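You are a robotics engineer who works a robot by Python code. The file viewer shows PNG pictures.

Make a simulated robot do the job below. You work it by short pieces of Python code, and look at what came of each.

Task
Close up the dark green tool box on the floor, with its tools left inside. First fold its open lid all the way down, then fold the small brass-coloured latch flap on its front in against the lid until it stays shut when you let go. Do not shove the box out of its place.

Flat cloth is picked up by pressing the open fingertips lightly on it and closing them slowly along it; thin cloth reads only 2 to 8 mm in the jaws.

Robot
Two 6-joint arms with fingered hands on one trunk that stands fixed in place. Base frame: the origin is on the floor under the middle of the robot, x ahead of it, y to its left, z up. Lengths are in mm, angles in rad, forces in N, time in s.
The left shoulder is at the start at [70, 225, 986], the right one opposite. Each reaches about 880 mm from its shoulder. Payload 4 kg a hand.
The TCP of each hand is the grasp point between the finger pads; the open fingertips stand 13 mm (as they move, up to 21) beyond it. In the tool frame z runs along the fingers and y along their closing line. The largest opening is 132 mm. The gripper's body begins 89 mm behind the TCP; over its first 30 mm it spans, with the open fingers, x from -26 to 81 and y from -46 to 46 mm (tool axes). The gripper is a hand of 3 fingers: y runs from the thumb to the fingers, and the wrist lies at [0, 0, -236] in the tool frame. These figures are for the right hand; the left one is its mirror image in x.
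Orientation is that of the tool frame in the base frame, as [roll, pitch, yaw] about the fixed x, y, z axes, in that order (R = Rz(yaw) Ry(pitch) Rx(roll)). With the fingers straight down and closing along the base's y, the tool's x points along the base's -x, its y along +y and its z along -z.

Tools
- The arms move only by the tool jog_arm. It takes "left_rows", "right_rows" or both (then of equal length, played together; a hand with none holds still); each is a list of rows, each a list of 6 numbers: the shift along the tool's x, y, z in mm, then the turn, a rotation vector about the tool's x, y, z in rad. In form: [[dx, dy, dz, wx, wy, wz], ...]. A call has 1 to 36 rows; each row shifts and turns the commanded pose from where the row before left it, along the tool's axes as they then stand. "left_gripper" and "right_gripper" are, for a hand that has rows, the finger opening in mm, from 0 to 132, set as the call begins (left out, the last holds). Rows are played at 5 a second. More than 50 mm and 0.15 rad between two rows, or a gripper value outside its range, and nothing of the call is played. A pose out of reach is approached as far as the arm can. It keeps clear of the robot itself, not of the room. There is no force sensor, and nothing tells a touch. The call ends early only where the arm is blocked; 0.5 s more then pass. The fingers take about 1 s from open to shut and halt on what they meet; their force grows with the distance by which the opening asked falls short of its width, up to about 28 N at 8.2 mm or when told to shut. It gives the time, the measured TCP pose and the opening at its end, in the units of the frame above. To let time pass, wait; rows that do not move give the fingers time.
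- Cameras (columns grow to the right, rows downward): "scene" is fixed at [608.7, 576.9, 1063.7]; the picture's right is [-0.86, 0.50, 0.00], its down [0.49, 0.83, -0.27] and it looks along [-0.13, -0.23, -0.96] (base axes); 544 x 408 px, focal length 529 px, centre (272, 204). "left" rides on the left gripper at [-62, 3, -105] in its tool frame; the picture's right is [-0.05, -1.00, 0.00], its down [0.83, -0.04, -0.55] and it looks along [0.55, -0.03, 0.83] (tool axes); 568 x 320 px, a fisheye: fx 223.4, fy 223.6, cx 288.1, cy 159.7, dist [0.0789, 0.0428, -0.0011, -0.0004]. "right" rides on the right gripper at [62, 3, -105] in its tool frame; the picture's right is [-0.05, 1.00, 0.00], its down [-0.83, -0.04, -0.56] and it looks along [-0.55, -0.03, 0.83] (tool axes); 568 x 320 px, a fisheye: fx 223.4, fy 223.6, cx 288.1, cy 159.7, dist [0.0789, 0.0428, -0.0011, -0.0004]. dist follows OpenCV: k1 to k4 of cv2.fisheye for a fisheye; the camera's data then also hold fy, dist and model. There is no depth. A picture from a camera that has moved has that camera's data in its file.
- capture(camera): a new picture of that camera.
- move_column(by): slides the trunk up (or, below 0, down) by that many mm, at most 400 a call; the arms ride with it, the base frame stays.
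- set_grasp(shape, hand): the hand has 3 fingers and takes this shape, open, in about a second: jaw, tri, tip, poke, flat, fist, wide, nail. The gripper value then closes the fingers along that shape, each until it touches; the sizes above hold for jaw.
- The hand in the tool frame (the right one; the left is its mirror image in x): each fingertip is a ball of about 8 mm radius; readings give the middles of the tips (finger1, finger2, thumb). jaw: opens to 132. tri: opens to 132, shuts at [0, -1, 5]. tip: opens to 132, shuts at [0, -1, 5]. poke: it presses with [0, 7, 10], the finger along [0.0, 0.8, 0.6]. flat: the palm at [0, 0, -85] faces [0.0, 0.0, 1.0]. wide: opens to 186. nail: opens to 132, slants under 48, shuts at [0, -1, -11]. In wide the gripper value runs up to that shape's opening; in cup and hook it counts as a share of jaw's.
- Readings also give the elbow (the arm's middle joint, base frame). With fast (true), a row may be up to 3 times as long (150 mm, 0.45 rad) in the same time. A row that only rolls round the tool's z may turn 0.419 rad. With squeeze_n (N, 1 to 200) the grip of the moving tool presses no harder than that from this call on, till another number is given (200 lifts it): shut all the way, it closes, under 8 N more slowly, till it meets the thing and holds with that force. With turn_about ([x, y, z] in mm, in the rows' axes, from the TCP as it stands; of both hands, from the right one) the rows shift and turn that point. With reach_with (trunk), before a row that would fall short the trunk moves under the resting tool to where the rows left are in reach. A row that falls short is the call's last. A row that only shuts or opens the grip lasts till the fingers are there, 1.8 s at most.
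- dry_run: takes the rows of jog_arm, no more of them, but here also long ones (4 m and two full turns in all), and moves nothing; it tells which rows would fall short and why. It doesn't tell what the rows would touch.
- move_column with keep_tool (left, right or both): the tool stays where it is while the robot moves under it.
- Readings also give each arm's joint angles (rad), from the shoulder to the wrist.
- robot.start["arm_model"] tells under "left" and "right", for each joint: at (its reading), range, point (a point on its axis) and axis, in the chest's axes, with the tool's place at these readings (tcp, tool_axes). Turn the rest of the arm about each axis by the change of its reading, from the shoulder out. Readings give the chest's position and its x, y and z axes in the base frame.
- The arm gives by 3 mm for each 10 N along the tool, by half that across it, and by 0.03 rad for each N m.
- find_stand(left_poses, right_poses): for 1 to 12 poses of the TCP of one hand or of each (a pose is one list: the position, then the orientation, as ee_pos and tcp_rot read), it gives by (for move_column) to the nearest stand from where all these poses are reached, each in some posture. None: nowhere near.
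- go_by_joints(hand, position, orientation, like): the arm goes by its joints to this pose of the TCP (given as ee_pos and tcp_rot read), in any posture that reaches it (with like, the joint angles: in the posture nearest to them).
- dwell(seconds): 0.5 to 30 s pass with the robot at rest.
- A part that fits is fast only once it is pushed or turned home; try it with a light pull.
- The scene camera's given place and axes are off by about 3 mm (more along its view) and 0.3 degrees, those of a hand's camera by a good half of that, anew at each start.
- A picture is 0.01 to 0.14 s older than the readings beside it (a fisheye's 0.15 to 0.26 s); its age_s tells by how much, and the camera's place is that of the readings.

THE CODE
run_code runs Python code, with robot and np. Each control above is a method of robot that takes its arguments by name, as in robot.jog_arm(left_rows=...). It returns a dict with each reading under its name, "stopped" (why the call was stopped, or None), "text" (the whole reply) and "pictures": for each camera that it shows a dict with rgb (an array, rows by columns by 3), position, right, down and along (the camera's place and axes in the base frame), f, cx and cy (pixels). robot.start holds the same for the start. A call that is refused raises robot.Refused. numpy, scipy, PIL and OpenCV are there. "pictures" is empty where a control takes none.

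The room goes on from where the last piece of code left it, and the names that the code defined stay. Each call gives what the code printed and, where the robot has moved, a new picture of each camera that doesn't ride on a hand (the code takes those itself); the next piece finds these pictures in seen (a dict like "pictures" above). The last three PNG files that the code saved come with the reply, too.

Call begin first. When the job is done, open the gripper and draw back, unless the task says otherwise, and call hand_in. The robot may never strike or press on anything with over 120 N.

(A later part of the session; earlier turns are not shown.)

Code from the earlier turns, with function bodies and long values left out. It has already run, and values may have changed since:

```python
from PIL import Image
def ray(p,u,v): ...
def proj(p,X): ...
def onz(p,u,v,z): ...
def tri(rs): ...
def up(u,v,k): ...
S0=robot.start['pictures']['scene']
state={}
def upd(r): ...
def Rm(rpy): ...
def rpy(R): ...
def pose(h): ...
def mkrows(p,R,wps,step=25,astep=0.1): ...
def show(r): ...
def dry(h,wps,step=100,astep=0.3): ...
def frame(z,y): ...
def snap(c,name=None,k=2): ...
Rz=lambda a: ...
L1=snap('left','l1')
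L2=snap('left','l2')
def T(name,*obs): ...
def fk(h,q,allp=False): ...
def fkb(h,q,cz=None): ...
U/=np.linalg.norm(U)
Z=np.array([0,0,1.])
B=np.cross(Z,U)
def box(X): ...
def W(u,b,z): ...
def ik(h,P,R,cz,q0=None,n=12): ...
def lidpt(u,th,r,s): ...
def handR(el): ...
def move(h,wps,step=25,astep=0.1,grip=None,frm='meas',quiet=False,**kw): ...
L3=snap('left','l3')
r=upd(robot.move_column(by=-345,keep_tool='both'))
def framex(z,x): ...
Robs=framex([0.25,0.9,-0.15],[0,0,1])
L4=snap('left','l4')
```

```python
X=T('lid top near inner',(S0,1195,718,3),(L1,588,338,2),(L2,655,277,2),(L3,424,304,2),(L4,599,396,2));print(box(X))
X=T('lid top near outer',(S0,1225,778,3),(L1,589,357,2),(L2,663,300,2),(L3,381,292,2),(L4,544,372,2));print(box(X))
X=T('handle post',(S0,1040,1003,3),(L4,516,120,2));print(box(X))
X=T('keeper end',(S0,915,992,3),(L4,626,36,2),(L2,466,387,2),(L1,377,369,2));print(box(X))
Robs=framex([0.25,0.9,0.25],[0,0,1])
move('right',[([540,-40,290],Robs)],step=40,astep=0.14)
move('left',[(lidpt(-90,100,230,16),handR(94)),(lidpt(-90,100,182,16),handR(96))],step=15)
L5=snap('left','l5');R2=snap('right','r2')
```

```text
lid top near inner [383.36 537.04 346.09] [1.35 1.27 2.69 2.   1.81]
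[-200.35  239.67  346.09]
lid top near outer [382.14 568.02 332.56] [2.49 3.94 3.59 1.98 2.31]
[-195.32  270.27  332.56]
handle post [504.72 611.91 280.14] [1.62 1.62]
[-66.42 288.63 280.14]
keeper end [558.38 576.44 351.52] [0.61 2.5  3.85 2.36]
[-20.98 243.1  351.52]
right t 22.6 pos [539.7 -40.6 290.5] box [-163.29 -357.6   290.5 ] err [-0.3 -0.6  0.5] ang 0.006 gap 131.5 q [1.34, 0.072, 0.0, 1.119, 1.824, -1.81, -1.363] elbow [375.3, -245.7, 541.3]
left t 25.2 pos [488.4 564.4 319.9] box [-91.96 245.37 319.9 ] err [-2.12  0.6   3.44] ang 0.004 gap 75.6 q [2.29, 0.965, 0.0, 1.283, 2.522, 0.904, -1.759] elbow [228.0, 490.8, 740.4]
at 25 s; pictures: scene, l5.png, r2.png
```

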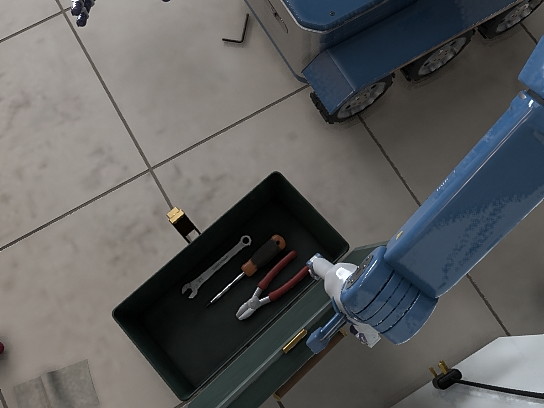

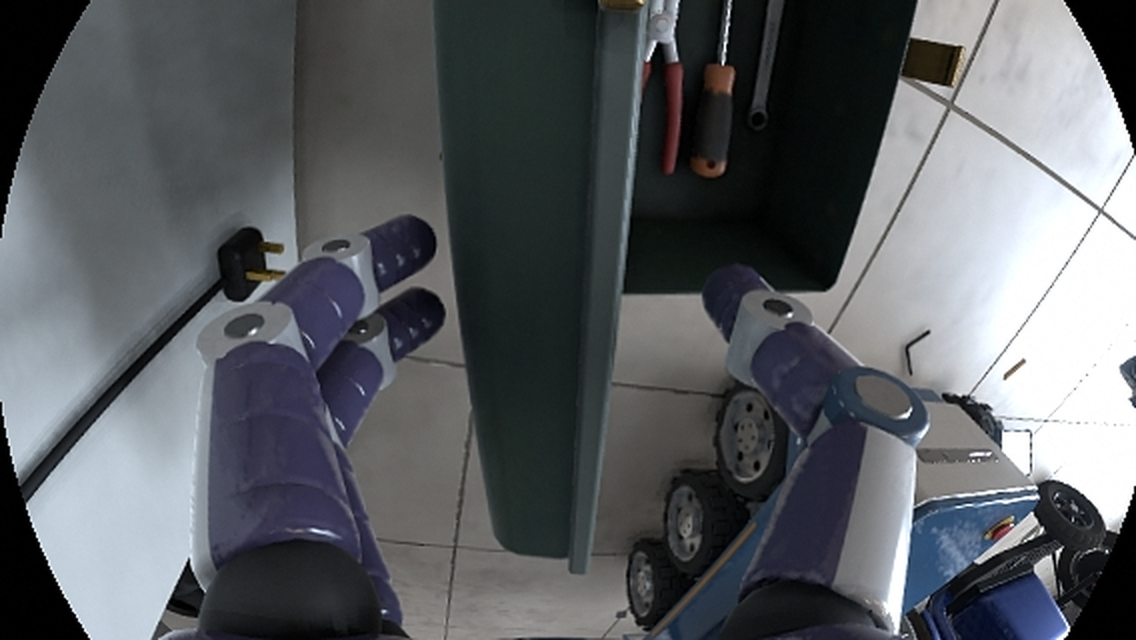

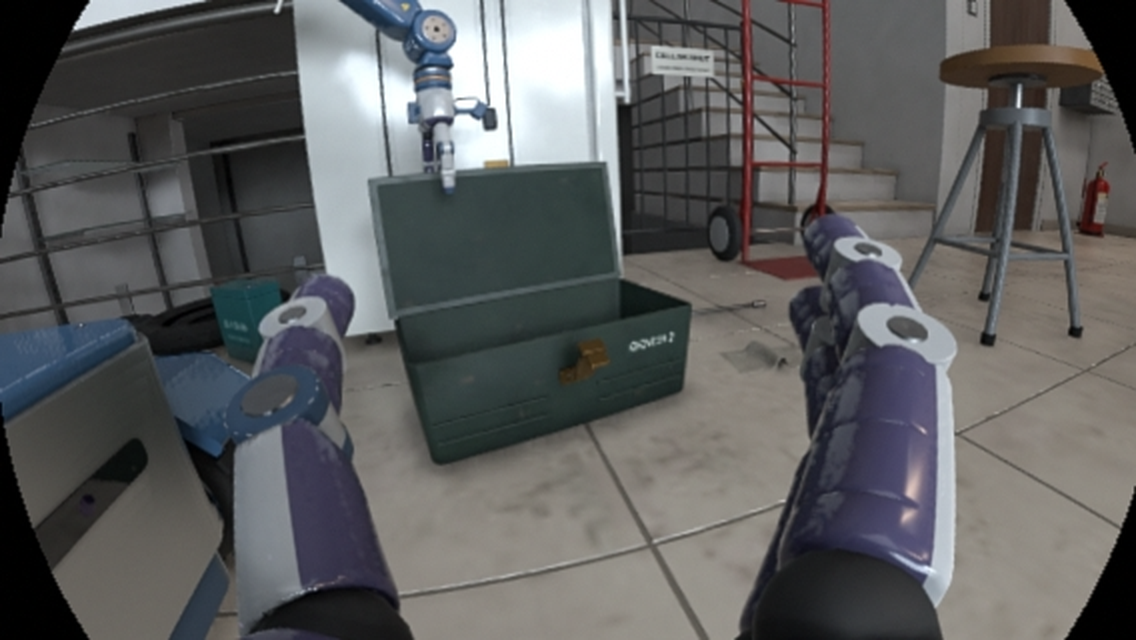

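```python
def el_of(th): return np.interp(th,[0,8,30,60,80,100],[30,34,48,66,80,96])
def arc(t0,t1,r=184,s=19,d=2.5):
    n=int(np.ceil(abs(t1-t0)/d))
    return [(lidpt(-90,t,r,s),handR(el_of(t))) for t in np.linspace(t0,t1,n+1)[1:]]
move('left',[(lidpt(-90,100,184,19),handR(96))]*4,grip=58)
move('left',arc(100,70),frm='cmd')
L6=snap('left','l6');R3=snap('right','r3')
```

```text
left t 26.5 pos [491.3 567.6 314.7] box [-88.47 247.92 314.7 ] err [ 1.44  0.56 -3.21] ang 0.004 gap 56.3 q [2.267, 0.956, 0.0, 1.264, 2.552, 0.901, -1.773] elbow [232.9, 491.0, 740.0]
left t 29.8 pos [510.  473.5 315.3] box [-89.07 151.98 315.3 ] err [ 0.9   0.25 -4.1 ] ang 0.004 gap 58.0 q [2.246, 0.56, 0.0, 1.609, 2.117, 0.742, -0.99] elbow [299.4, 395.3, 789.1]
at 30 s; pictures: scene, l6.png, r3.png
```

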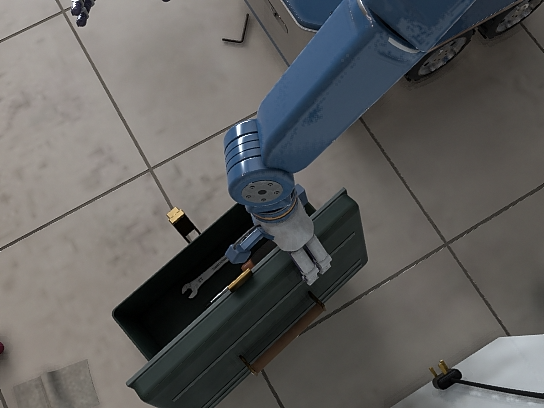

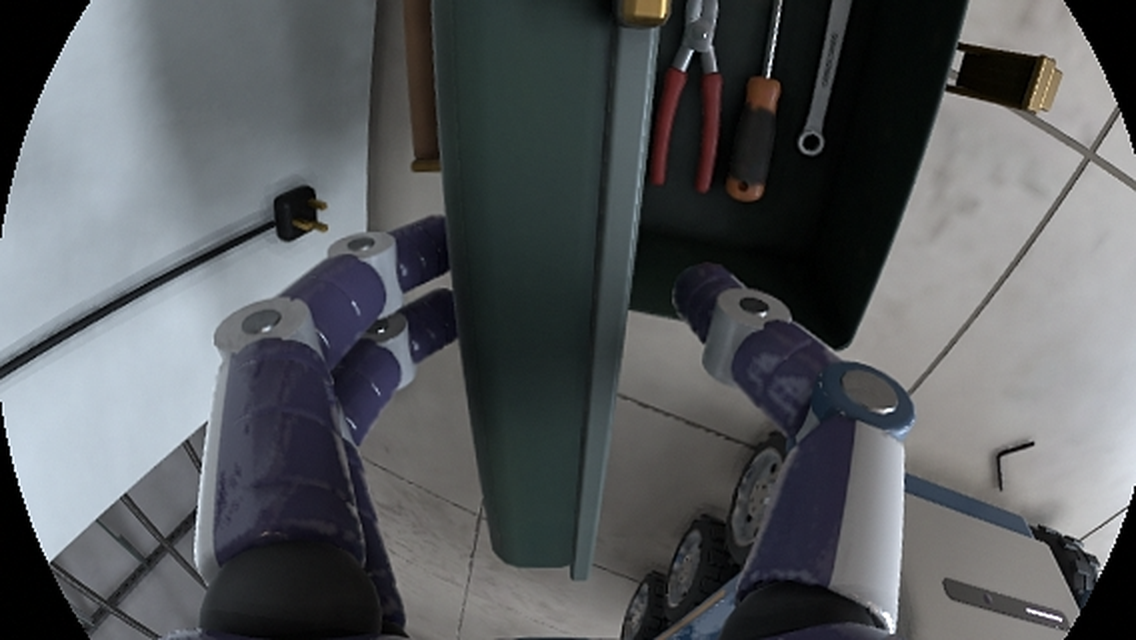

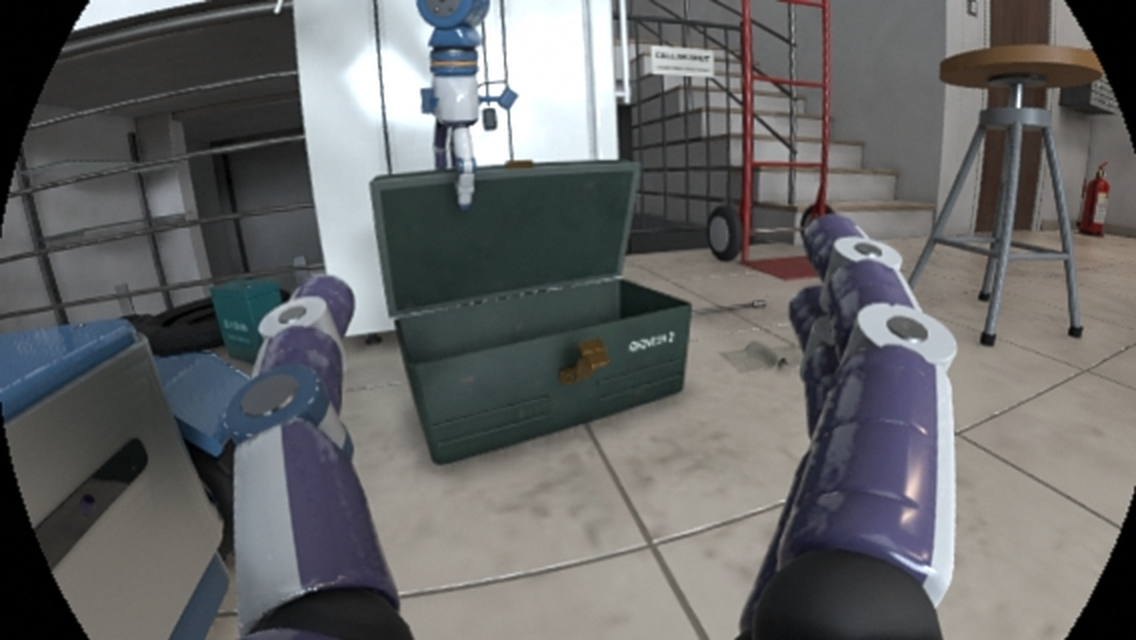

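```python
move('left',arc(70,40),frm='cmd')
L7=snap('left','l7');R4=snap('right','r4')
```

```text
left t 32.7 pos [527.8 390.3 269.4] box [-88.35  66.9  269.4 ] err [ 1.89 -1.   -3.43] ang 0.007 gap 58.4 q [1.972, 0.079, 0.0, 1.51, 2.164, 0.822, -0.609] elbow [378.4, 250.6, 742.2]
at 33 s; pictures: scene, l7.png, r4.png
```

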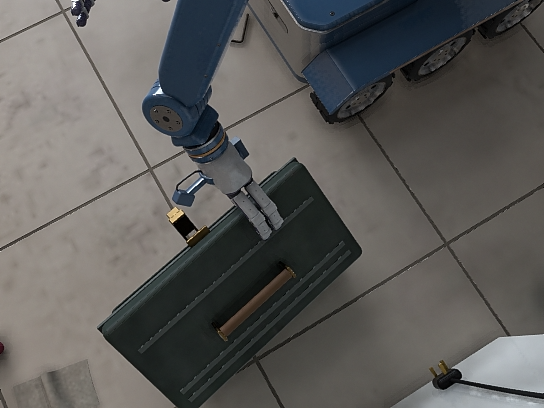

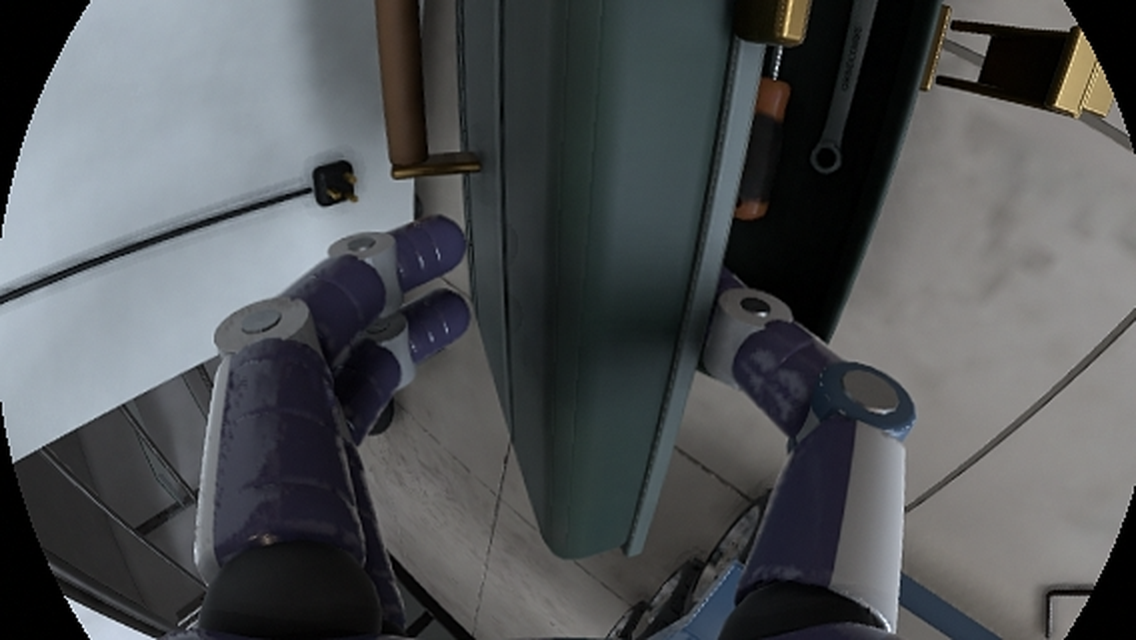

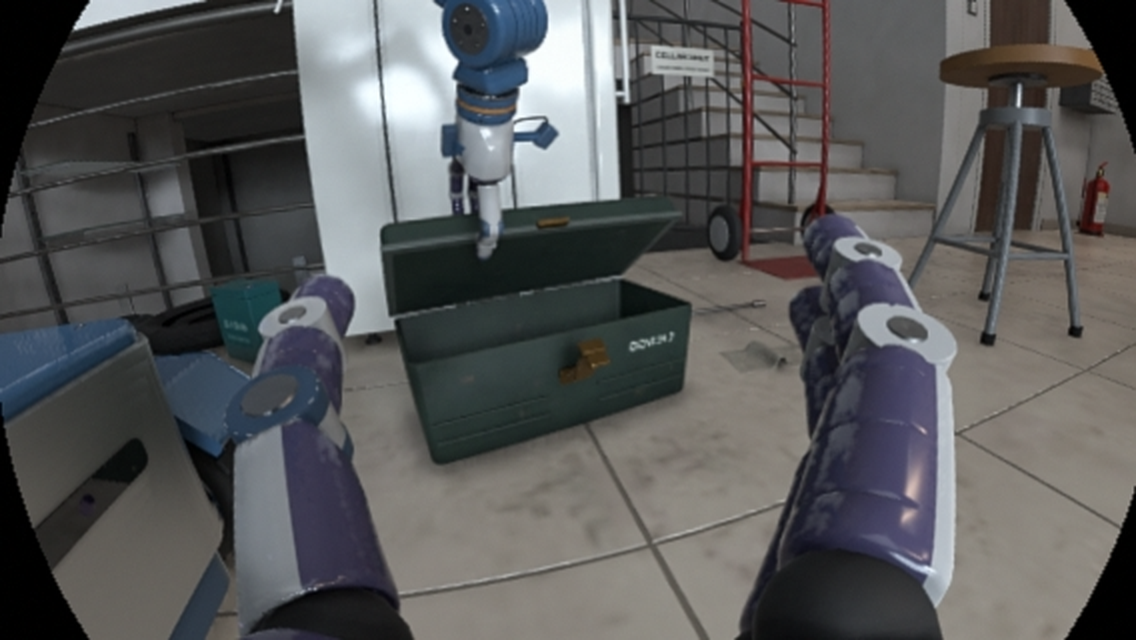

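```python
move('left',arc(40,13,d=2),frm='cmd')
def tips(h):
    p,R=pose(h);return np.array([box(p+R@np.array(t)) for t in state[h+'_fingertips']])
print(tips('left'))
L8=snap('left','l8');R5=snap('right','r5')
```

```text
left t 35.9 pos [534.4 347.3 194.8] box [-90.53  23.45 194.8 ] err [-0.81  1.33 -5.1 ] ang 0.006 gap 58.3 q [1.567, -0.126, 0.0, 1.068, 2.161, 1.148, -0.501] elbow [389.2, 186.2, 612.6]
[[ -77.99   49.89  221.11]
 [-102.59   49.69  220.47]
 [ -91.      4.11  162.05]]
at 36 s; pictures: scene, l8.png, r5.png
```

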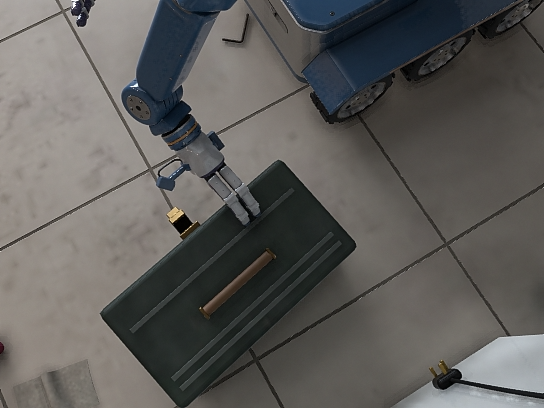

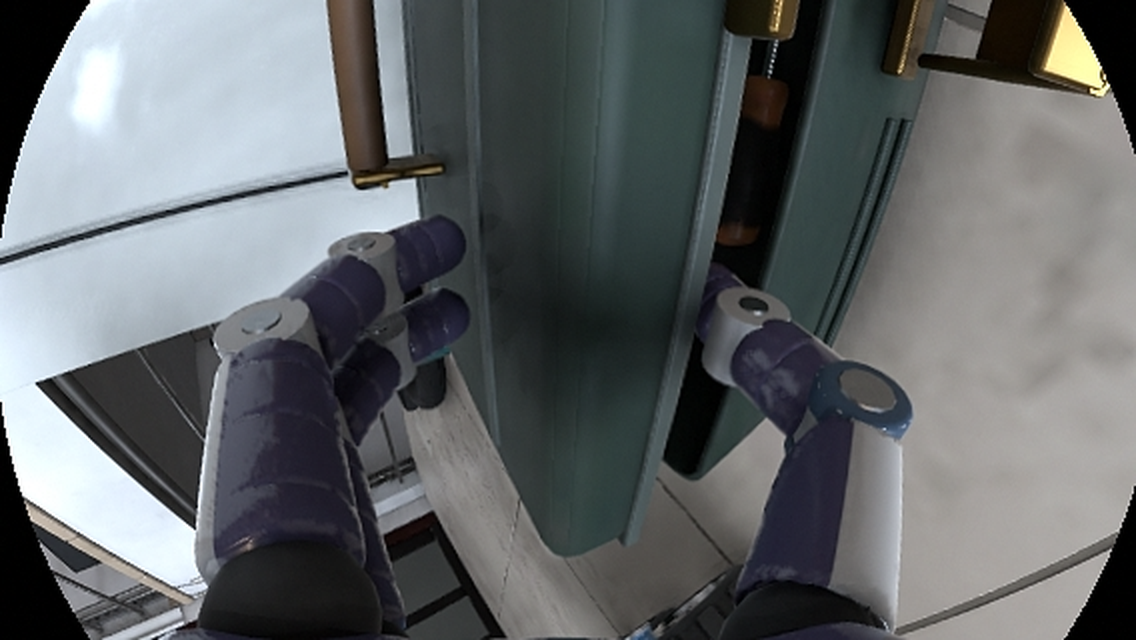

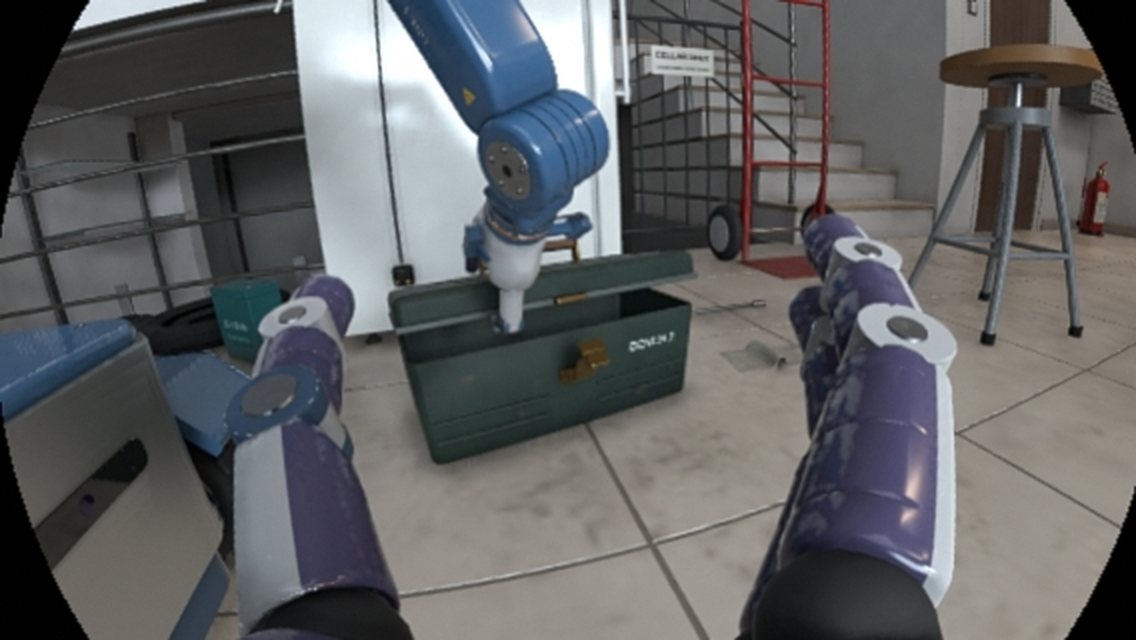

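```python
p,R=pose('left');R=handR(el_of(13))
t0=tips('left')[2]
def at(b,z): return (p+B*(b-t0[1])+Z*(z-t0[2]),R)
move('left',[at(-1,154),at(-5,150),at(-9,146),at(-13,142),at(-17,139),at(-24,138)],step=2)
print(tips('left'))
L9=snap('left','l9');R6=snap('right','r6')
```

```text
left t 40.8 pos [541.4 318.2 170.9] box [-89.52  -6.46 170.9 ] err [ 1.35 -1.56  0.15] ang 0.003 gap 57.9 q [1.463, -0.169, 0.0, 0.904, 2.201, 1.206, -0.529] elbow [382.9, 170.2, 580.1]
[[ -77.     20.05  197.15]
 [-101.6    19.92  196.42]
 [ -89.92  -25.93  138.23]]
at 41 s; pictures: scene, l9.png, r6.png
```

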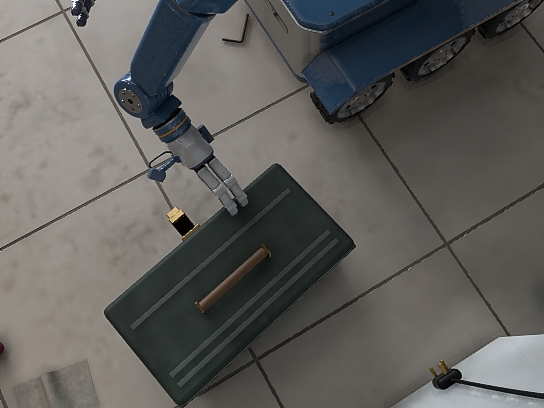

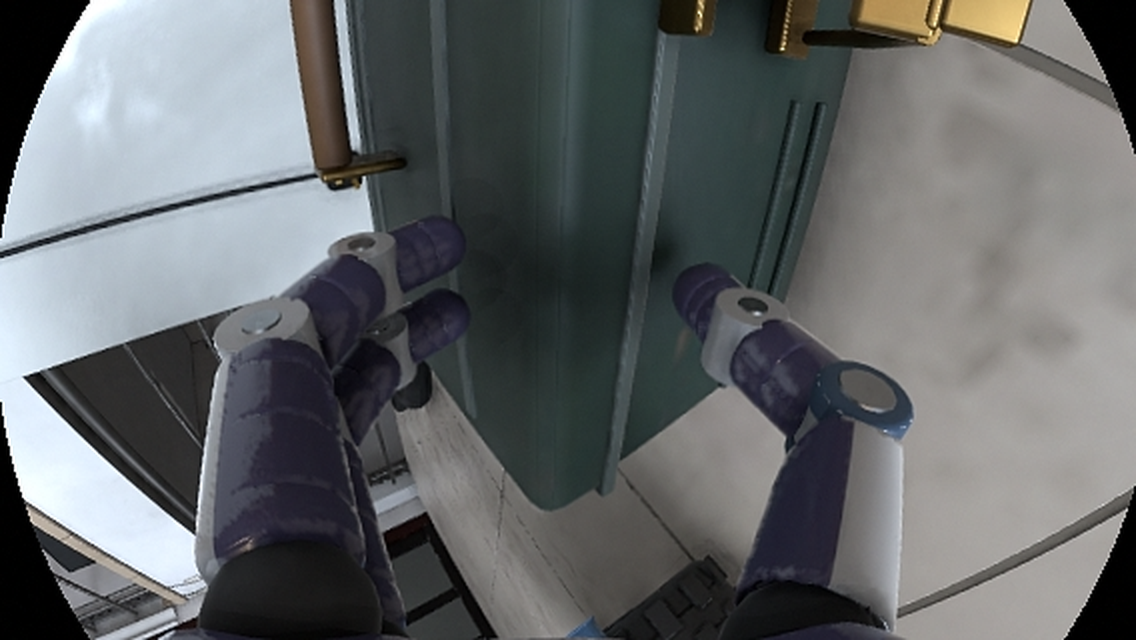

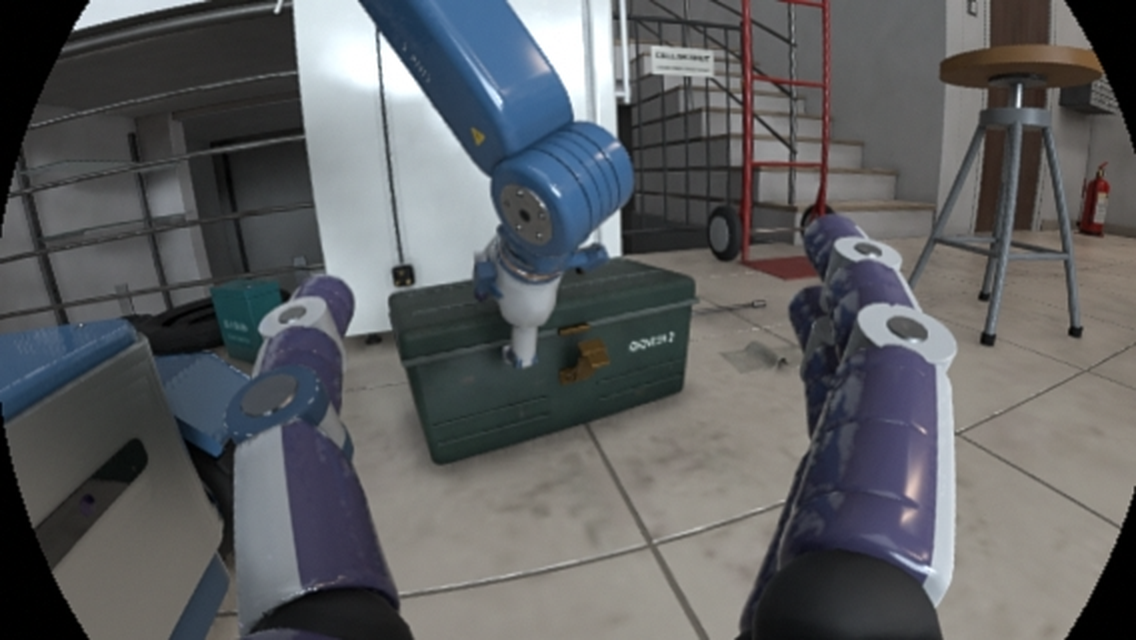

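```python
move('left',[(W(-95,-50,205),R),(W(-110,-80,250),handR(45))],step=15)
zt=U*0.62+B*0.2-Z*0.55
Rv=framex(zt,[0,0,-1])
Rv2=framex(U*0.75+B*0.1-Z*0.45,[0,0,-1])
for P,Rr in((W(-80,-70,200),Rv),(W(-80,-70,150),Rv2)):
    print(P,ik('left',P,Rr,643), P-Rr[:,2]*236)
dry('left',[(W(-80,-70,200),Rv)])
```

```text
left t 43.0 pos [535.7 242.9 249. ] box [-110.24  -79.08  249.  ] err [-0.42  0.86 -1.  ] ang 0.003 gap 57.9 q [1.798, -0.328, 0.0, 1.239, 2.449, 1.087, -0.552] elbow [374.8, 123.0, 681.0]
[563.49 257.87 200.  ] [array([ 1.75, -0.19,  0.  ,  1.76,  0.67,  0.86,  1.62]), array([ 1.75, -0.19,  0.  ,  1.76, -2.47, -0.86, -1.52])] [406.5  169.15 352.24]
[563.49 257.87 150.  ] [array([ 1.5 , -0.1 ,  0.  ,  1.62,  0.41,  1.15,  1.62]), array([ 1.5 , -0.1 ,  0.  ,  1.62, -2.73, -1.15, -1.52])] [371.93 191.2  270.64]
every row is in reach
left fingertips at the last pose, as now bent (base frame): [[556.0, 295.0, 208.0], [542.0, 287.0, 189.0], [586.0, 225.0, 199.0]]
at 43 s; pictures: scene
```

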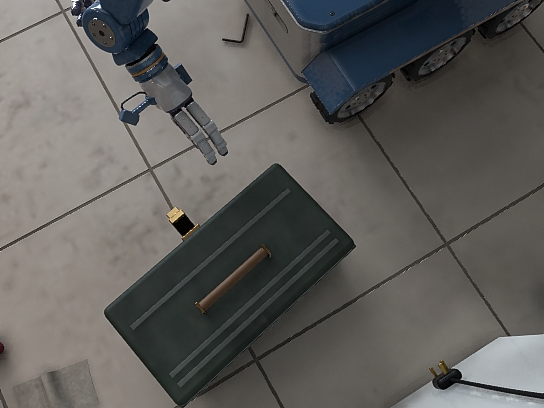

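```python
move('left',[(W(-90,-100,230),Rv)],step=30,astep=0.12)
La=snap('left','la')
move('left',[(W(-75,-105,140),Rv2)],step=20,astep=0.1)
Lb=snap('left','lb')
print(tips('left'),box(La['position']),box(Lb['position']))
```

```text
STOP t: 44.4
left_ee_pos: [548.4, 235.1, 240.7]
left_tcp_rot: [2.667, 0.454, -2.899]
left_finger_gap: 57.9
left_shape: jaw
left_fingertips: [[-12.6, 36.9, 5.3], [12.0, 36.3, 5.6], [0.5, -37.8, 4.2]]
left_joint angles: [1.981, -0.384, 0.0, 1.689, 1.88, 0.525, 0.346]
left_elbow: [355.3, 102.5, 735.4]
left hand out of reach, approached as far as the arm can: row 6 (row 6: the arm would meet the robot's body; short by 4.0 mm and 0.105 rad)
right_ee_pos: [540.0, -40.5, 290.5]
right_tcp_rot: [-0.002, -1.301, -1.838]
right_finger_gap: 131.5
right_shape: jaw
right_fingertips: [[12.0, 74.6, 5.7], [-11.8, 73.8, 5.0], [0.1, -75.5, 3.2]]
right_joint angles: [1.34, 0.072, 0.0, 1.117, 1.824, -1.81, -1.36]
right_elbow: [377.9, -246.3, 539.2]
left joints allow a turn about the tool's z of: [3.316, -2.618]
trunk travel left (down, up): [-174.0, 666.0]
chest position: [12.2, -0.4, 643.3]
chest axes: [[0.9998, 0.0, -0.0191], [0.0, 1.0, 0.0001], [0.0191, -0.0001, 0.9998]]
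left t 46.5 pos [575.6 223.9 142.2] box [ -74.97 -105.71  142.2 ] err [ 0.17 -0.69  2.2 ] ang 0.009 gap 57.9 q [1.491, -0.197, 0.0, 1.599, 0.504, 1.155, 1.628] elbow [384.9, 161.1, 591.0]
[[ -68.78  -67.64  150.04]
 [ -80.88  -69.98  128.73]
 [ -66.82 -142.79  139.93]] [ -83.31 -133.91  354.3 ] [-133.21 -111.93  247.9 ]
at 46 s; pictures: scene, la.png, lb.png
```

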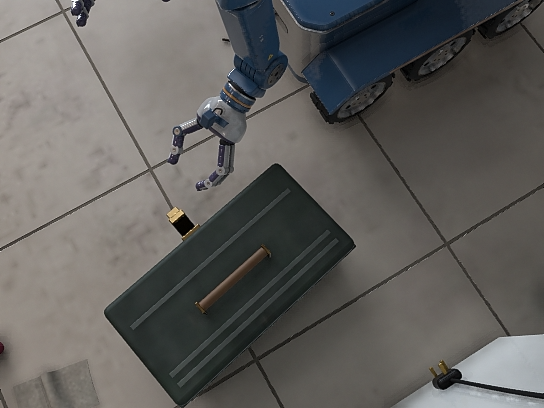

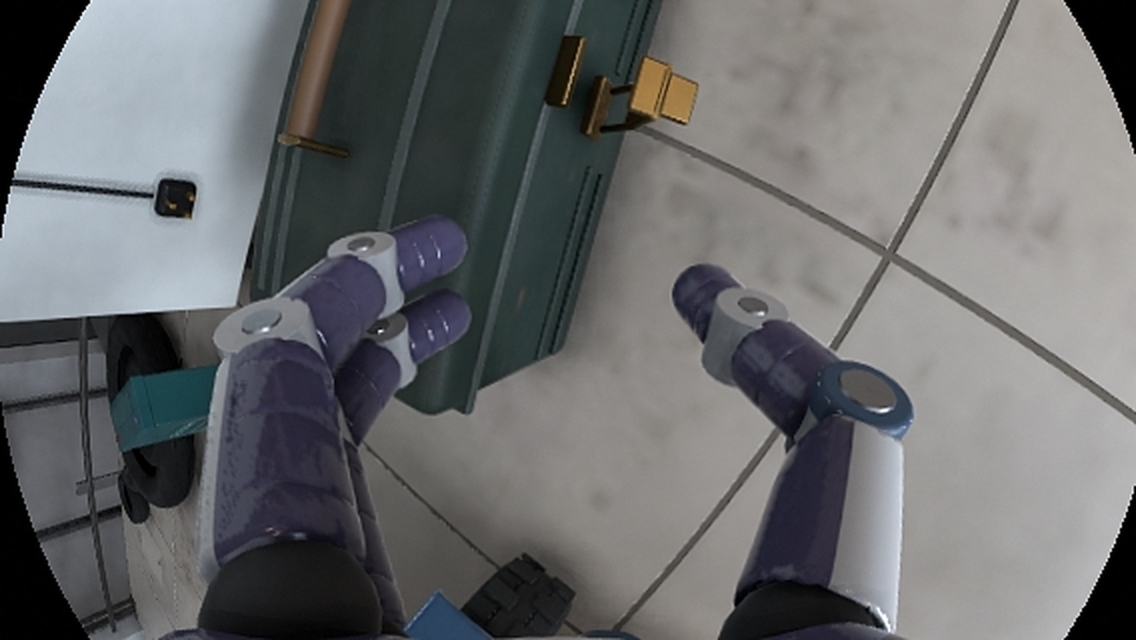

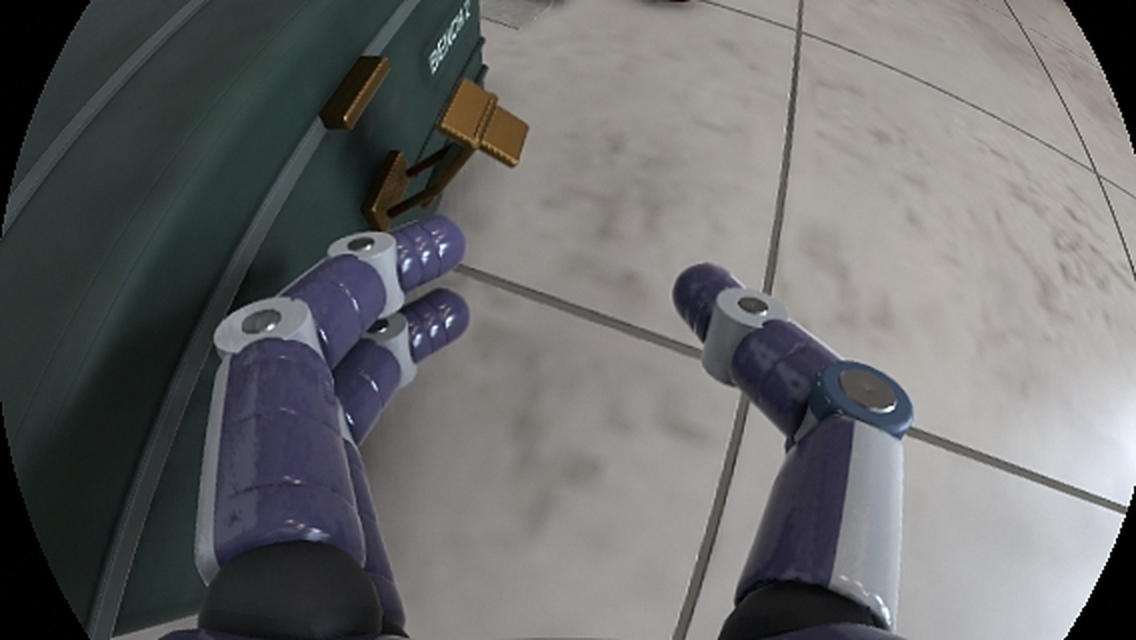

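```python
def crop(p,x0,y0,x1,y1,k,name):
    a=p['rgb'][y0:y1,x0:x1].astype(float)
    a=(255*(a/255)**0.7).astype(np.uint8)
    Image.fromarray(a).resize(((x1-x0)*k,(y1-y0)*k),Image.BICUBIC).save(name+'.png')
crop(La,260,5,360,85,10,'ca');crop(Lb,150,20,275,125,10,'cb');crop(L9,320,0,530,60,6,'cc')
```

```text
at 46 s; pictures: ca.png, cb.png, cc.png
```

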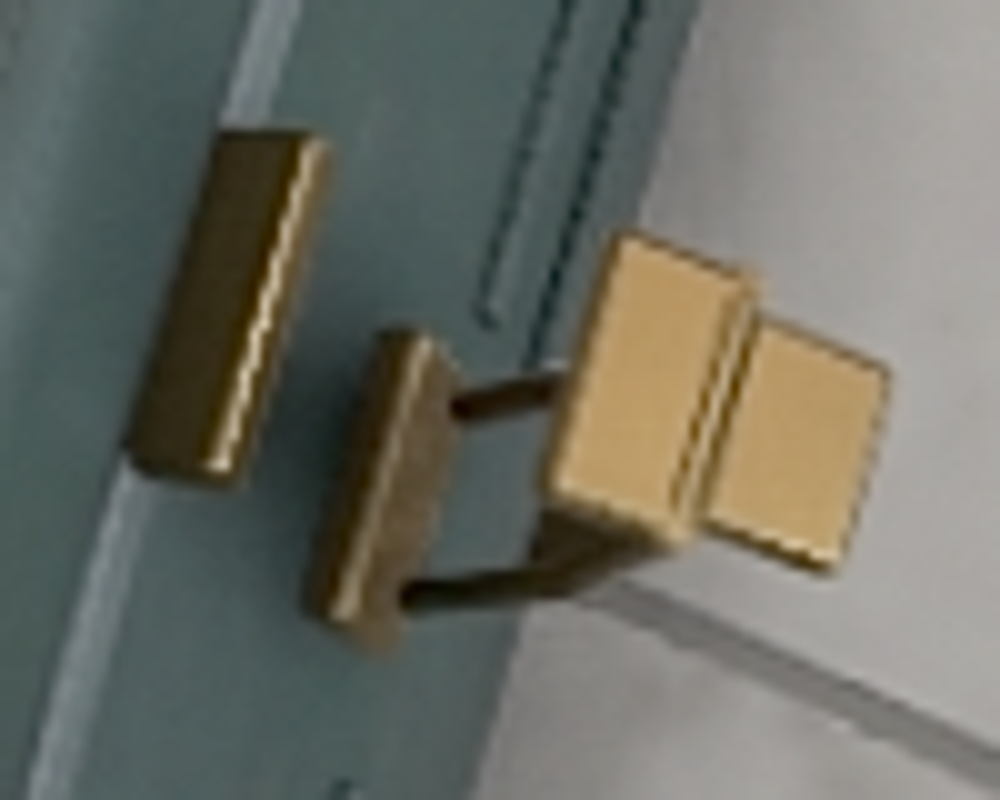

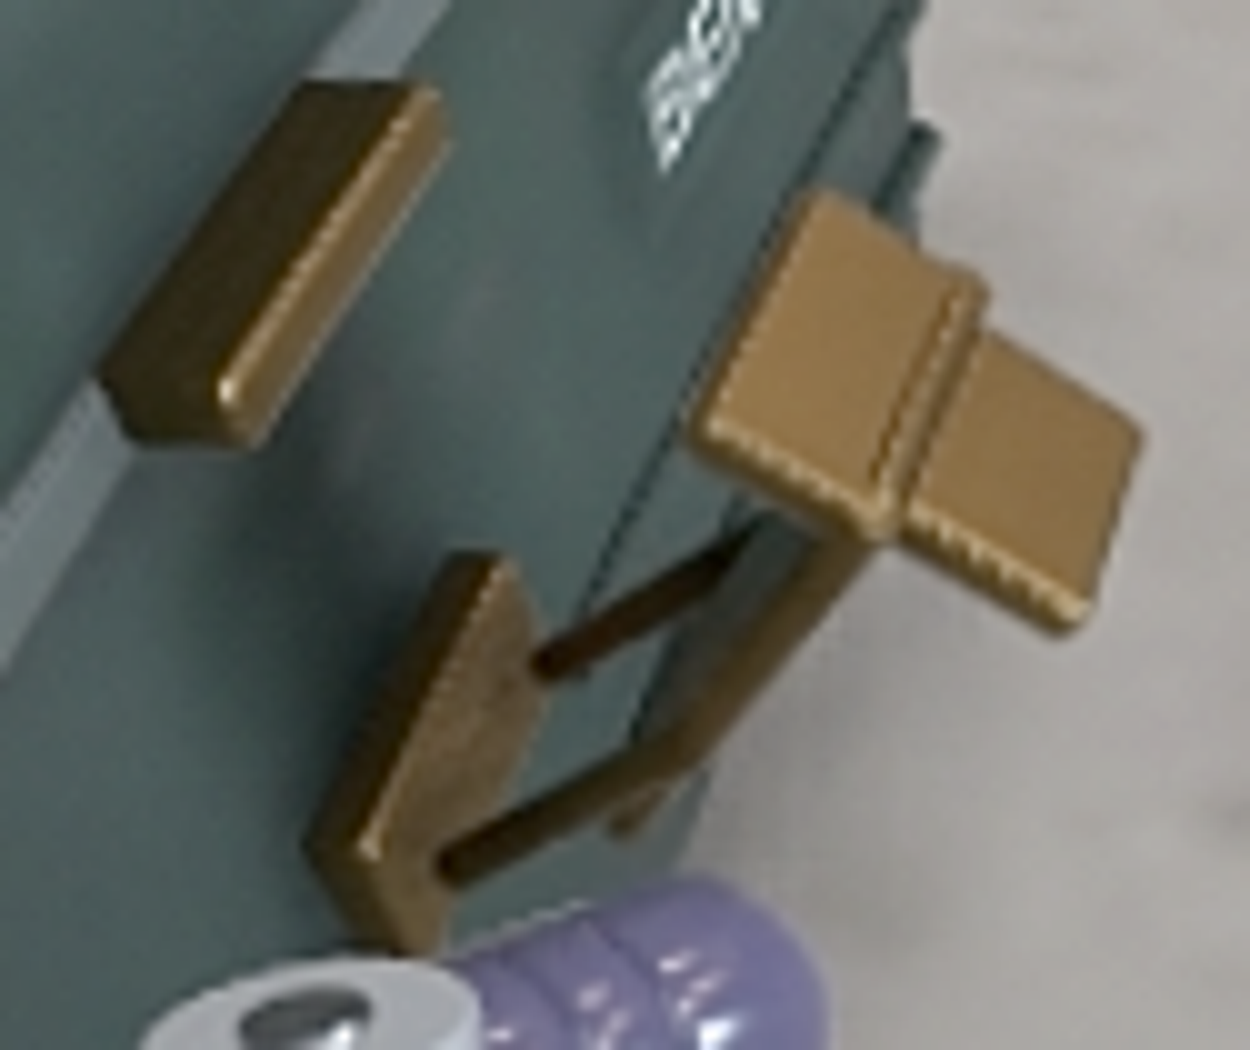

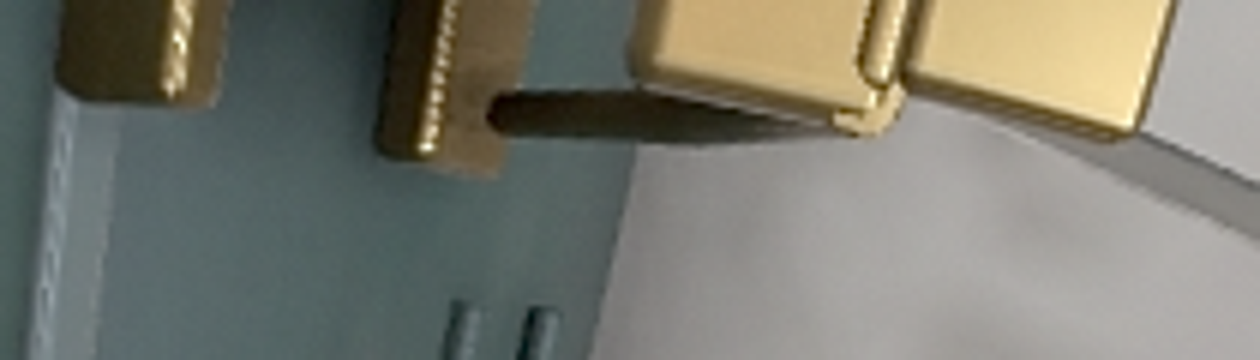

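```python
def cr(p,x0,y0,k): return lambda u,v:ray(p,x0+(u+.5)/k-.5,y0+(v+.5)/k-.5)
a=cr(La,260,5,10);b=cr(Lb,150,20,10);c=cr(L9,320,0,6)
def TT(n,*rs): X,e=tri(rs);print(n,box(X),np.array(e));return box(X)
TT('hinge near',a(405,597),b(445,868),c(495,113))
TT('hinge far',a(455,408),b(540,665))
TT('hook near',a(555,495),b(703,430),c(645,65))
TT('hook far',a(622,235),b(820,193))
TT('top near',a(680,540),b(880,530),c(880,125))
TT('top far',a(755,275),b(978,280))
TT('tab near',a(835,565),b(1080,615),c(1130,130))
TT('tab far',a(888,372),b(1140,435))
TT('keeper near top out',a(222,468),b(228,395),c(175,85))
TT('keeper far top out',a(315,142),b(420,92))
TT('keeper near top in',a(130,450),b(100,375),c(60,80))
TT('bend near',a(560,590),b(680,760))
TT('plate near top',a(342,610),b(368,850),c(428,148))
```

```text
hinge near [-13.34  -9.41  83.16] [0.56 0.45 0.44]
hinge far [14.35 -8.32 82.12] [0.76 0.76]
hook near [-14.21 -48.88 141.3 ] [0.41 0.3  0.13]
hook far [ 14.18 -48.39 142.22] [0.78 0.78]
top near [-14.59 -61.53 133.87] [1.33 0.31 1.08]
top far [ 15.74 -60.32 133.81] [0.65 0.65]
tab near [-10.71 -75.14 123.7 ] [1.2  0.4  0.91]
tab far [ 12.57 -73.95 121.99] [0.85 0.85]
keeper near top out [-18.97 -13.75 145.93] [0.39 0.44 0.11]
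keeper far top out [ 18.48 -13.18 146.86] [0.42 0.42]
keeper near top in [-19.14  -3.23 147.63] [0.37 0.65 0.33]
bend near [-13.25 -37.98 102.79] [0.75 0.75]
plate near top [-18.65  -6.08  91.7 ] [0.97 0.62 0.48]
at 46 s; pictures: none, as the robot has not moved
```

```python
move('left',[(W(-70,-130,170),Rv2)],step=20)
r=upd(robot.set_grasp(shape='poke',hand='left'));print(r['text'])
Lc=snap('left','lc');R7=snap('right','r7')
for cz in(643,560,500):
  for yaw in(0,-0.3,-0.5):
    for el in (35,45):
        Rr=Rz(yaw)@handR(el)
        out=[]
        for P in(W(0,-90,105),W(0,-28,137)):
            q,e=ik('left',P-Rr@np.array([0,7,5.]),Rr,cz,np.array([1.46,-.17,0,.9,2.2,1.2,-.53]));out.append((q,round(e,3)))
        print(cz,yaw,el,out)
```

```text
left t 47.4 pos [585.9 200.2 170.1] box [ -69.64 -130.99  170.1 ] err [ 0.55 -0.9   0.1 ] ang 0.008 gap 57.9 q [1.583, -0.29, 0.0, 1.646, 0.609, 1.105, 1.618] elbow [379.7, 134.3, 617.2]
t: 49.0
left_ee_pos: [585.8, 200.5, 169.9]
left_tcp_rot: [3.131, 1.036, -2.81]
left_finger_gap: 0.1
left_shape: poke
left_fingertips: [[-12.1, 16.9, -18.7], [12.2, 15.1, -19.2], [0.1, 26.4, -14.7]]
left_joint angles: [1.581, -0.29, 0.0, 1.646, 0.609, 1.107, 1.618]
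left_elbow: [381.2, 135.0, 614.6]
right_ee_pos: [540.0, -40.5, 290.5]
right_tcp_rot: [-0.001, -1.303, -1.837]
right_finger_gap: 131.5
right_shape: jaw
right_fingertips: [[12.0, 74.6, 5.7], [-11.8, 73.8, 5.0], [0.1, -75.5, 3.2]]
right_joint angles: [1.34, 0.072, 0.0, 1.117, 1.824, -1.81, -1.36]
right_elbow: [376.0, -248.7, 541.1]
trunk travel left (down, up): [-174.0, 666.0]
chest position: [12.2, -0.4, 643.3]
chest axes: [[0.9998, 0.0, -0.0192], [0.0, 1.0, 0.0], [0.0192, 0.0, 0.9998]]
643 0 35 [(array([ 1.09, -0.22,  0.  ,  0.19,  2.18,  1.32, -0.78]), np.float64(0.314)), (array([ 1.11, -0.15,  0.  ,  0.19,  2.18,  1.34, -0.84]), np.float64(0.213))]
643 0 45 [(array([ 1.12, -0.19,  0.  ,  0.19,  2.32,  1.24, -0.84]), np.float64(0.244)), (array([ 1.15, -0.11,  0.  ,  0.19,  2.33,  1.27, -0.91]), np.float64(0.149))]
643 -0.3 35 [(array([ 1.04, -0.23,  0.  ,  0.19,  2.  ,  1.21, -0.88]), np.float64(0.191)), (array([ 1.07, -0.16,  0.  ,  0.19,  2.02,  1.22, -0.94]), np.float64(0.084))]
643 -0.3 45 [(array([ 1.08, -0.2 ,  0.  ,  0.19,  2.17,  1.14, -0.97]), np.float64(0.133)), (array([ 1.11, -0.13,  0.  ,  0.19,  2.2 ,  1.15, -1.05]), np.float64(0.033))]
643 -0.5 35 [(array([ 1.  , -0.23,  0.  ,  0.19,  1.88,  1.13, -0.93]), np.float64(0.106)), (array([ 1.1 , -0.16,  0.  ,  0.32,  1.88,  1.1 , -0.91]), np.float64(0.0))]
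643 -0.5 45 [(array([ 1.05, -0.21,  0.  ,  0.19,  2.08,  1.05, -1.06]), np.float64(0.056)), (array([ 1.32, -0.13,  0.  ,  0.65,  2.  ,  0.91, -0.89]), np.float64(0.0))]
560 0 35 [(array([ 1.19, -0.24,  0.  ,  0.19,  2.21,  1.46, -0.85]), np.float64(0.206)), (array([ 1.22, -0.16,  0.  ,  0.19,  2.21,  1.48, -0.93]), np.float64(0.11))]
560 0 45 [(array([ 1.23, -0.2 ,  0.  ,  0.19,  2.36,  1.39, -0.91]), np.float64(0.142)), (array([ 1.26, -0.12,  0.  ,  0.19,  2.36,  1.41, -0.99]), np.float64(0.053))]
560 -0.3 35 [(array([ 1.14, -0.26,  0.  ,  0.19,  2.06,  1.34, -0.97]), np.float64(0.074)), (array([ 1.36, -0.18,  0.  ,  0.55,  2.05,  1.24, -0.87]), np.float64(0.0))]
560 -0.3 45 [(array([ 1.19, -0.22,  0.  ,  0.19,  2.23,  1.28, -1.06]), np.float64(0.024)), (array([ 1.52, -0.15,  0.  ,  0.77,  2.19,  1.06, -0.9 ]), np.float64(0.0))]
560 -0.5 35 [(array([ 1.26, -0.27,  0.  ,  0.47,  1.94,  1.18, -0.89]), np.float64(0.0)), (array([ 1.53, -0.19,  0.  ,  0.95,  1.86,  1.02, -0.7 ]), np.float64(0.0))]
560 -0.5 45 [(array([ 1.44, -0.24,  0.  ,  0.71,  2.1 ,  1.  , -0.91]), np.float64(0.0)), (array([ 1.63, -0.15,  0.  ,  1.05,  1.99,  0.86, -0.8 ]), np.float64(0.0))]
500 0 35 [(array([ 1.27, -0.25,  0.  ,  0.19,  2.24,  1.55, -0.91]), np.float64(0.142)), (array([ 1.3 , -0.16,  0.  ,  0.19,  2.23,  1.57, -0.99]), np.float64(0.049))]
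500 0 45 [(array([ 1.31, -0.21,  0.  ,  0.19,  2.38,  1.49, -0.96]), np.float64(0.083)), (array([ 1.4 , -0.13,  0.  ,  0.28,  2.38,  1.47, -1.02]), np.float64(0.0))]
500 -0.3 35 [(array([ 1.23, -0.27,  0.  ,  0.19,  2.1 ,  1.43, -1.04]), np.float64(0.004)), (array([ 1.61, -0.2 ,  0.  ,  0.86,  2.08,  1.19, -0.82]), np.float64(0.0))]
500 -0.3 45 [(array([ 1.5 , -0.25,  0.  ,  0.63,  2.27,  1.2 , -0.96]), np.float64(0.0)), (array([ 1.72, -0.16,  0.  ,  0.98,  2.22,  1.04, -0.89]), np.float64(0.0))]
500 -0.5 35 [(array([ 1.54, -0.3 ,  0.  ,  0.85,  1.99,  1.12, -0.79]), np.float64(0.0)), (array([ 1.73, -0.21,  0.  ,  1.15,  1.9 ,  1.  , -0.7 ]), np.float64(0.0))]
500 -0.5 45 [(array([ 1.66, -0.26,  0.  ,  0.96,  2.14,  0.96, -0.89]), np.float64(0.0)), (array([ 1.81, -0.17,  0.  ,  1.21,  2.04,  0.85, -0.83]), np.float64(0.0))]
at 49 s; pictures: scene, lc.png, r7.png
```

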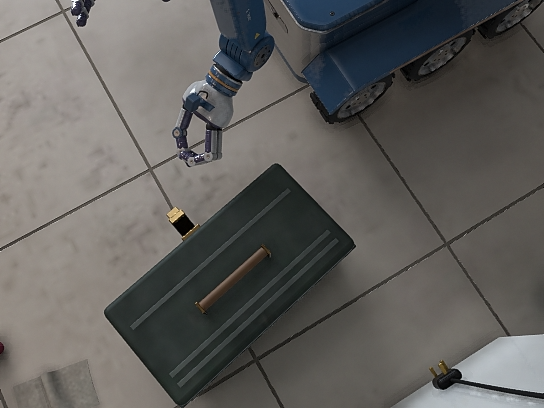

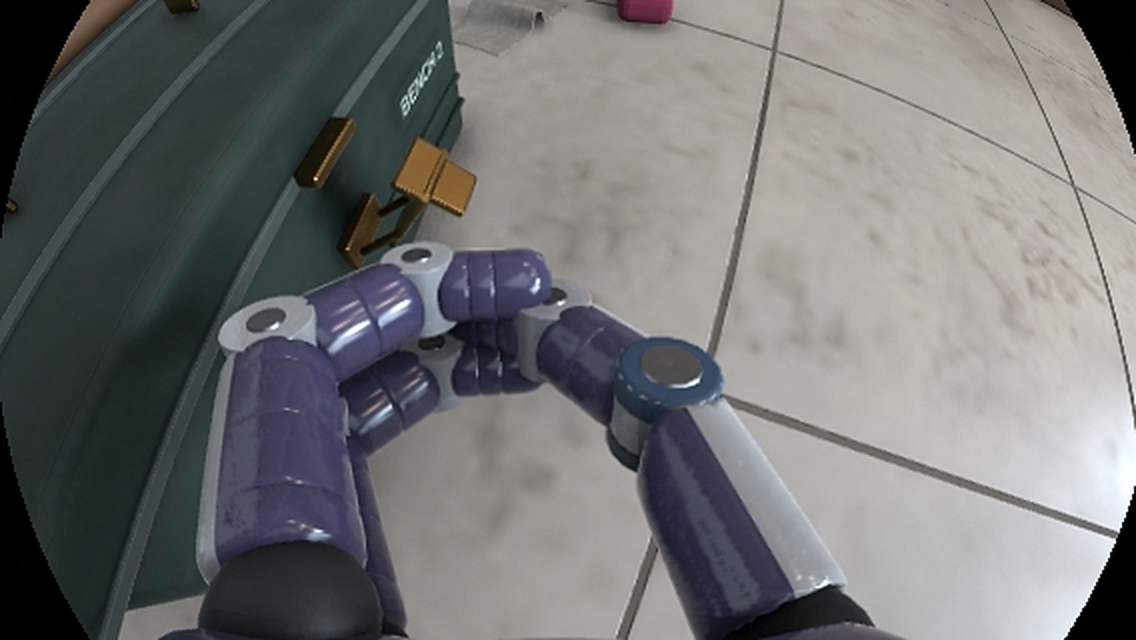

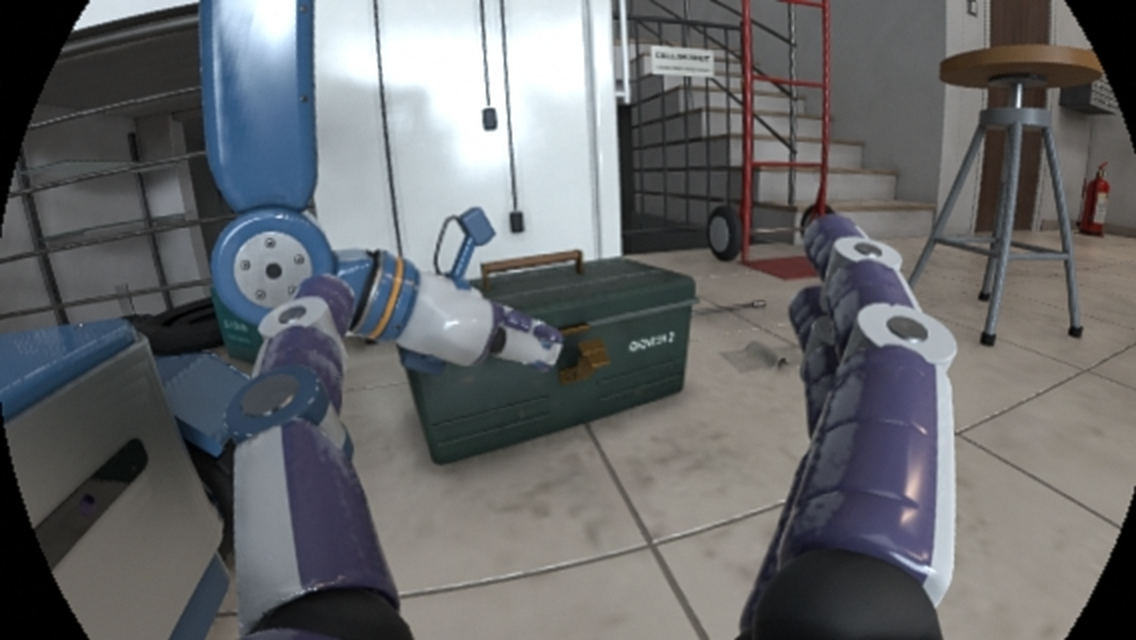

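```python
r=upd(robot.set_grasp(shape='jaw',hand='left'));print(state['left_fingertips'],state['left_finger_gap'])
move('left',[(W(-50,-130,190),Rv2)],step=10,grip=100)
print(state['left_fingertips'])
move('right',[([540,-90,260],Robs)],step=30)
r=upd(robot.move_column(by=-130,keep_tool='both'));print(r['text'])
```

```text
[[-11.4, 71.8, 6.3], [12.2, 68.4, 6.0], [0.2, -71.0, 6.2]] 128.9
left t 51.0 pos [603.3 205.9 190.1] box [ -51.45 -128.91  190.1 ] err [-1.64  0.78  0.1 ] ang 0.004 gap 102.8 q [1.644, -0.269, 0.0, 1.667, 0.579, 1.063, 1.616] elbow [383.6, 135.1, 638.6]
[[-11.4, 56.8, 5.8], [12.4, 56.5, 6.7], [-0.5, -56.6, 4.9]]
right t 52.5 pos [543.  -89.2 260.1] box [-169.83 -405.87  260.1 ] err [3.  0.8 0.1] ang 0.004 gap 131.5 q [1.211, 0.157, 0.0, 0.913, 1.78, -1.843, -1.267] elbow [358.4, -278.0, 503.6]
t: 54.6
left_ee_pos: [603.6, 205.8, 190.1]
left_tcp_rot: [-3.132, 1.038, -2.8]
left_finger_gap: 97.9
left_shape: jaw
left_fingertips: [[-11.8, 56.6, 5.0], [12.2, 58.2, 4.7], [0.0, -58.7, 3.9]]
left_joint angles: [1.967, -0.368, 0.0, 1.932, 0.606, 0.963, 1.707]
left_elbow: [360.1, 108.0, 631.3]
left hand out of reach, approached as far as the arm can: row 1
right_ee_pos: [541.6, -89.0, 262.4]
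right_tcp_rot: [-0.009, -1.311, -1.829]
right_finger_gap: 131.5
right_shape: jaw
right_fingertips: [[12.0, 74.6, 5.7], [-11.8, 73.8, 5.0], [0.1, -75.5, 3.2]]
right_joint angles: [1.58, 0.206, 0.0, 1.379, 1.681, -1.819, -1.381]
right_elbow: [386.9, -291.8, 516.5]
trunk travel left (down, up): [-76.0, 764.0]
chest position: [10.0, -0.1, 543.1]
chest axes: [[0.9998, 0.0, -0.019], [0.0, 1.0, 0.0], [0.019, 0.0, 0.9998]]
at 55 s; pictures: scene
```

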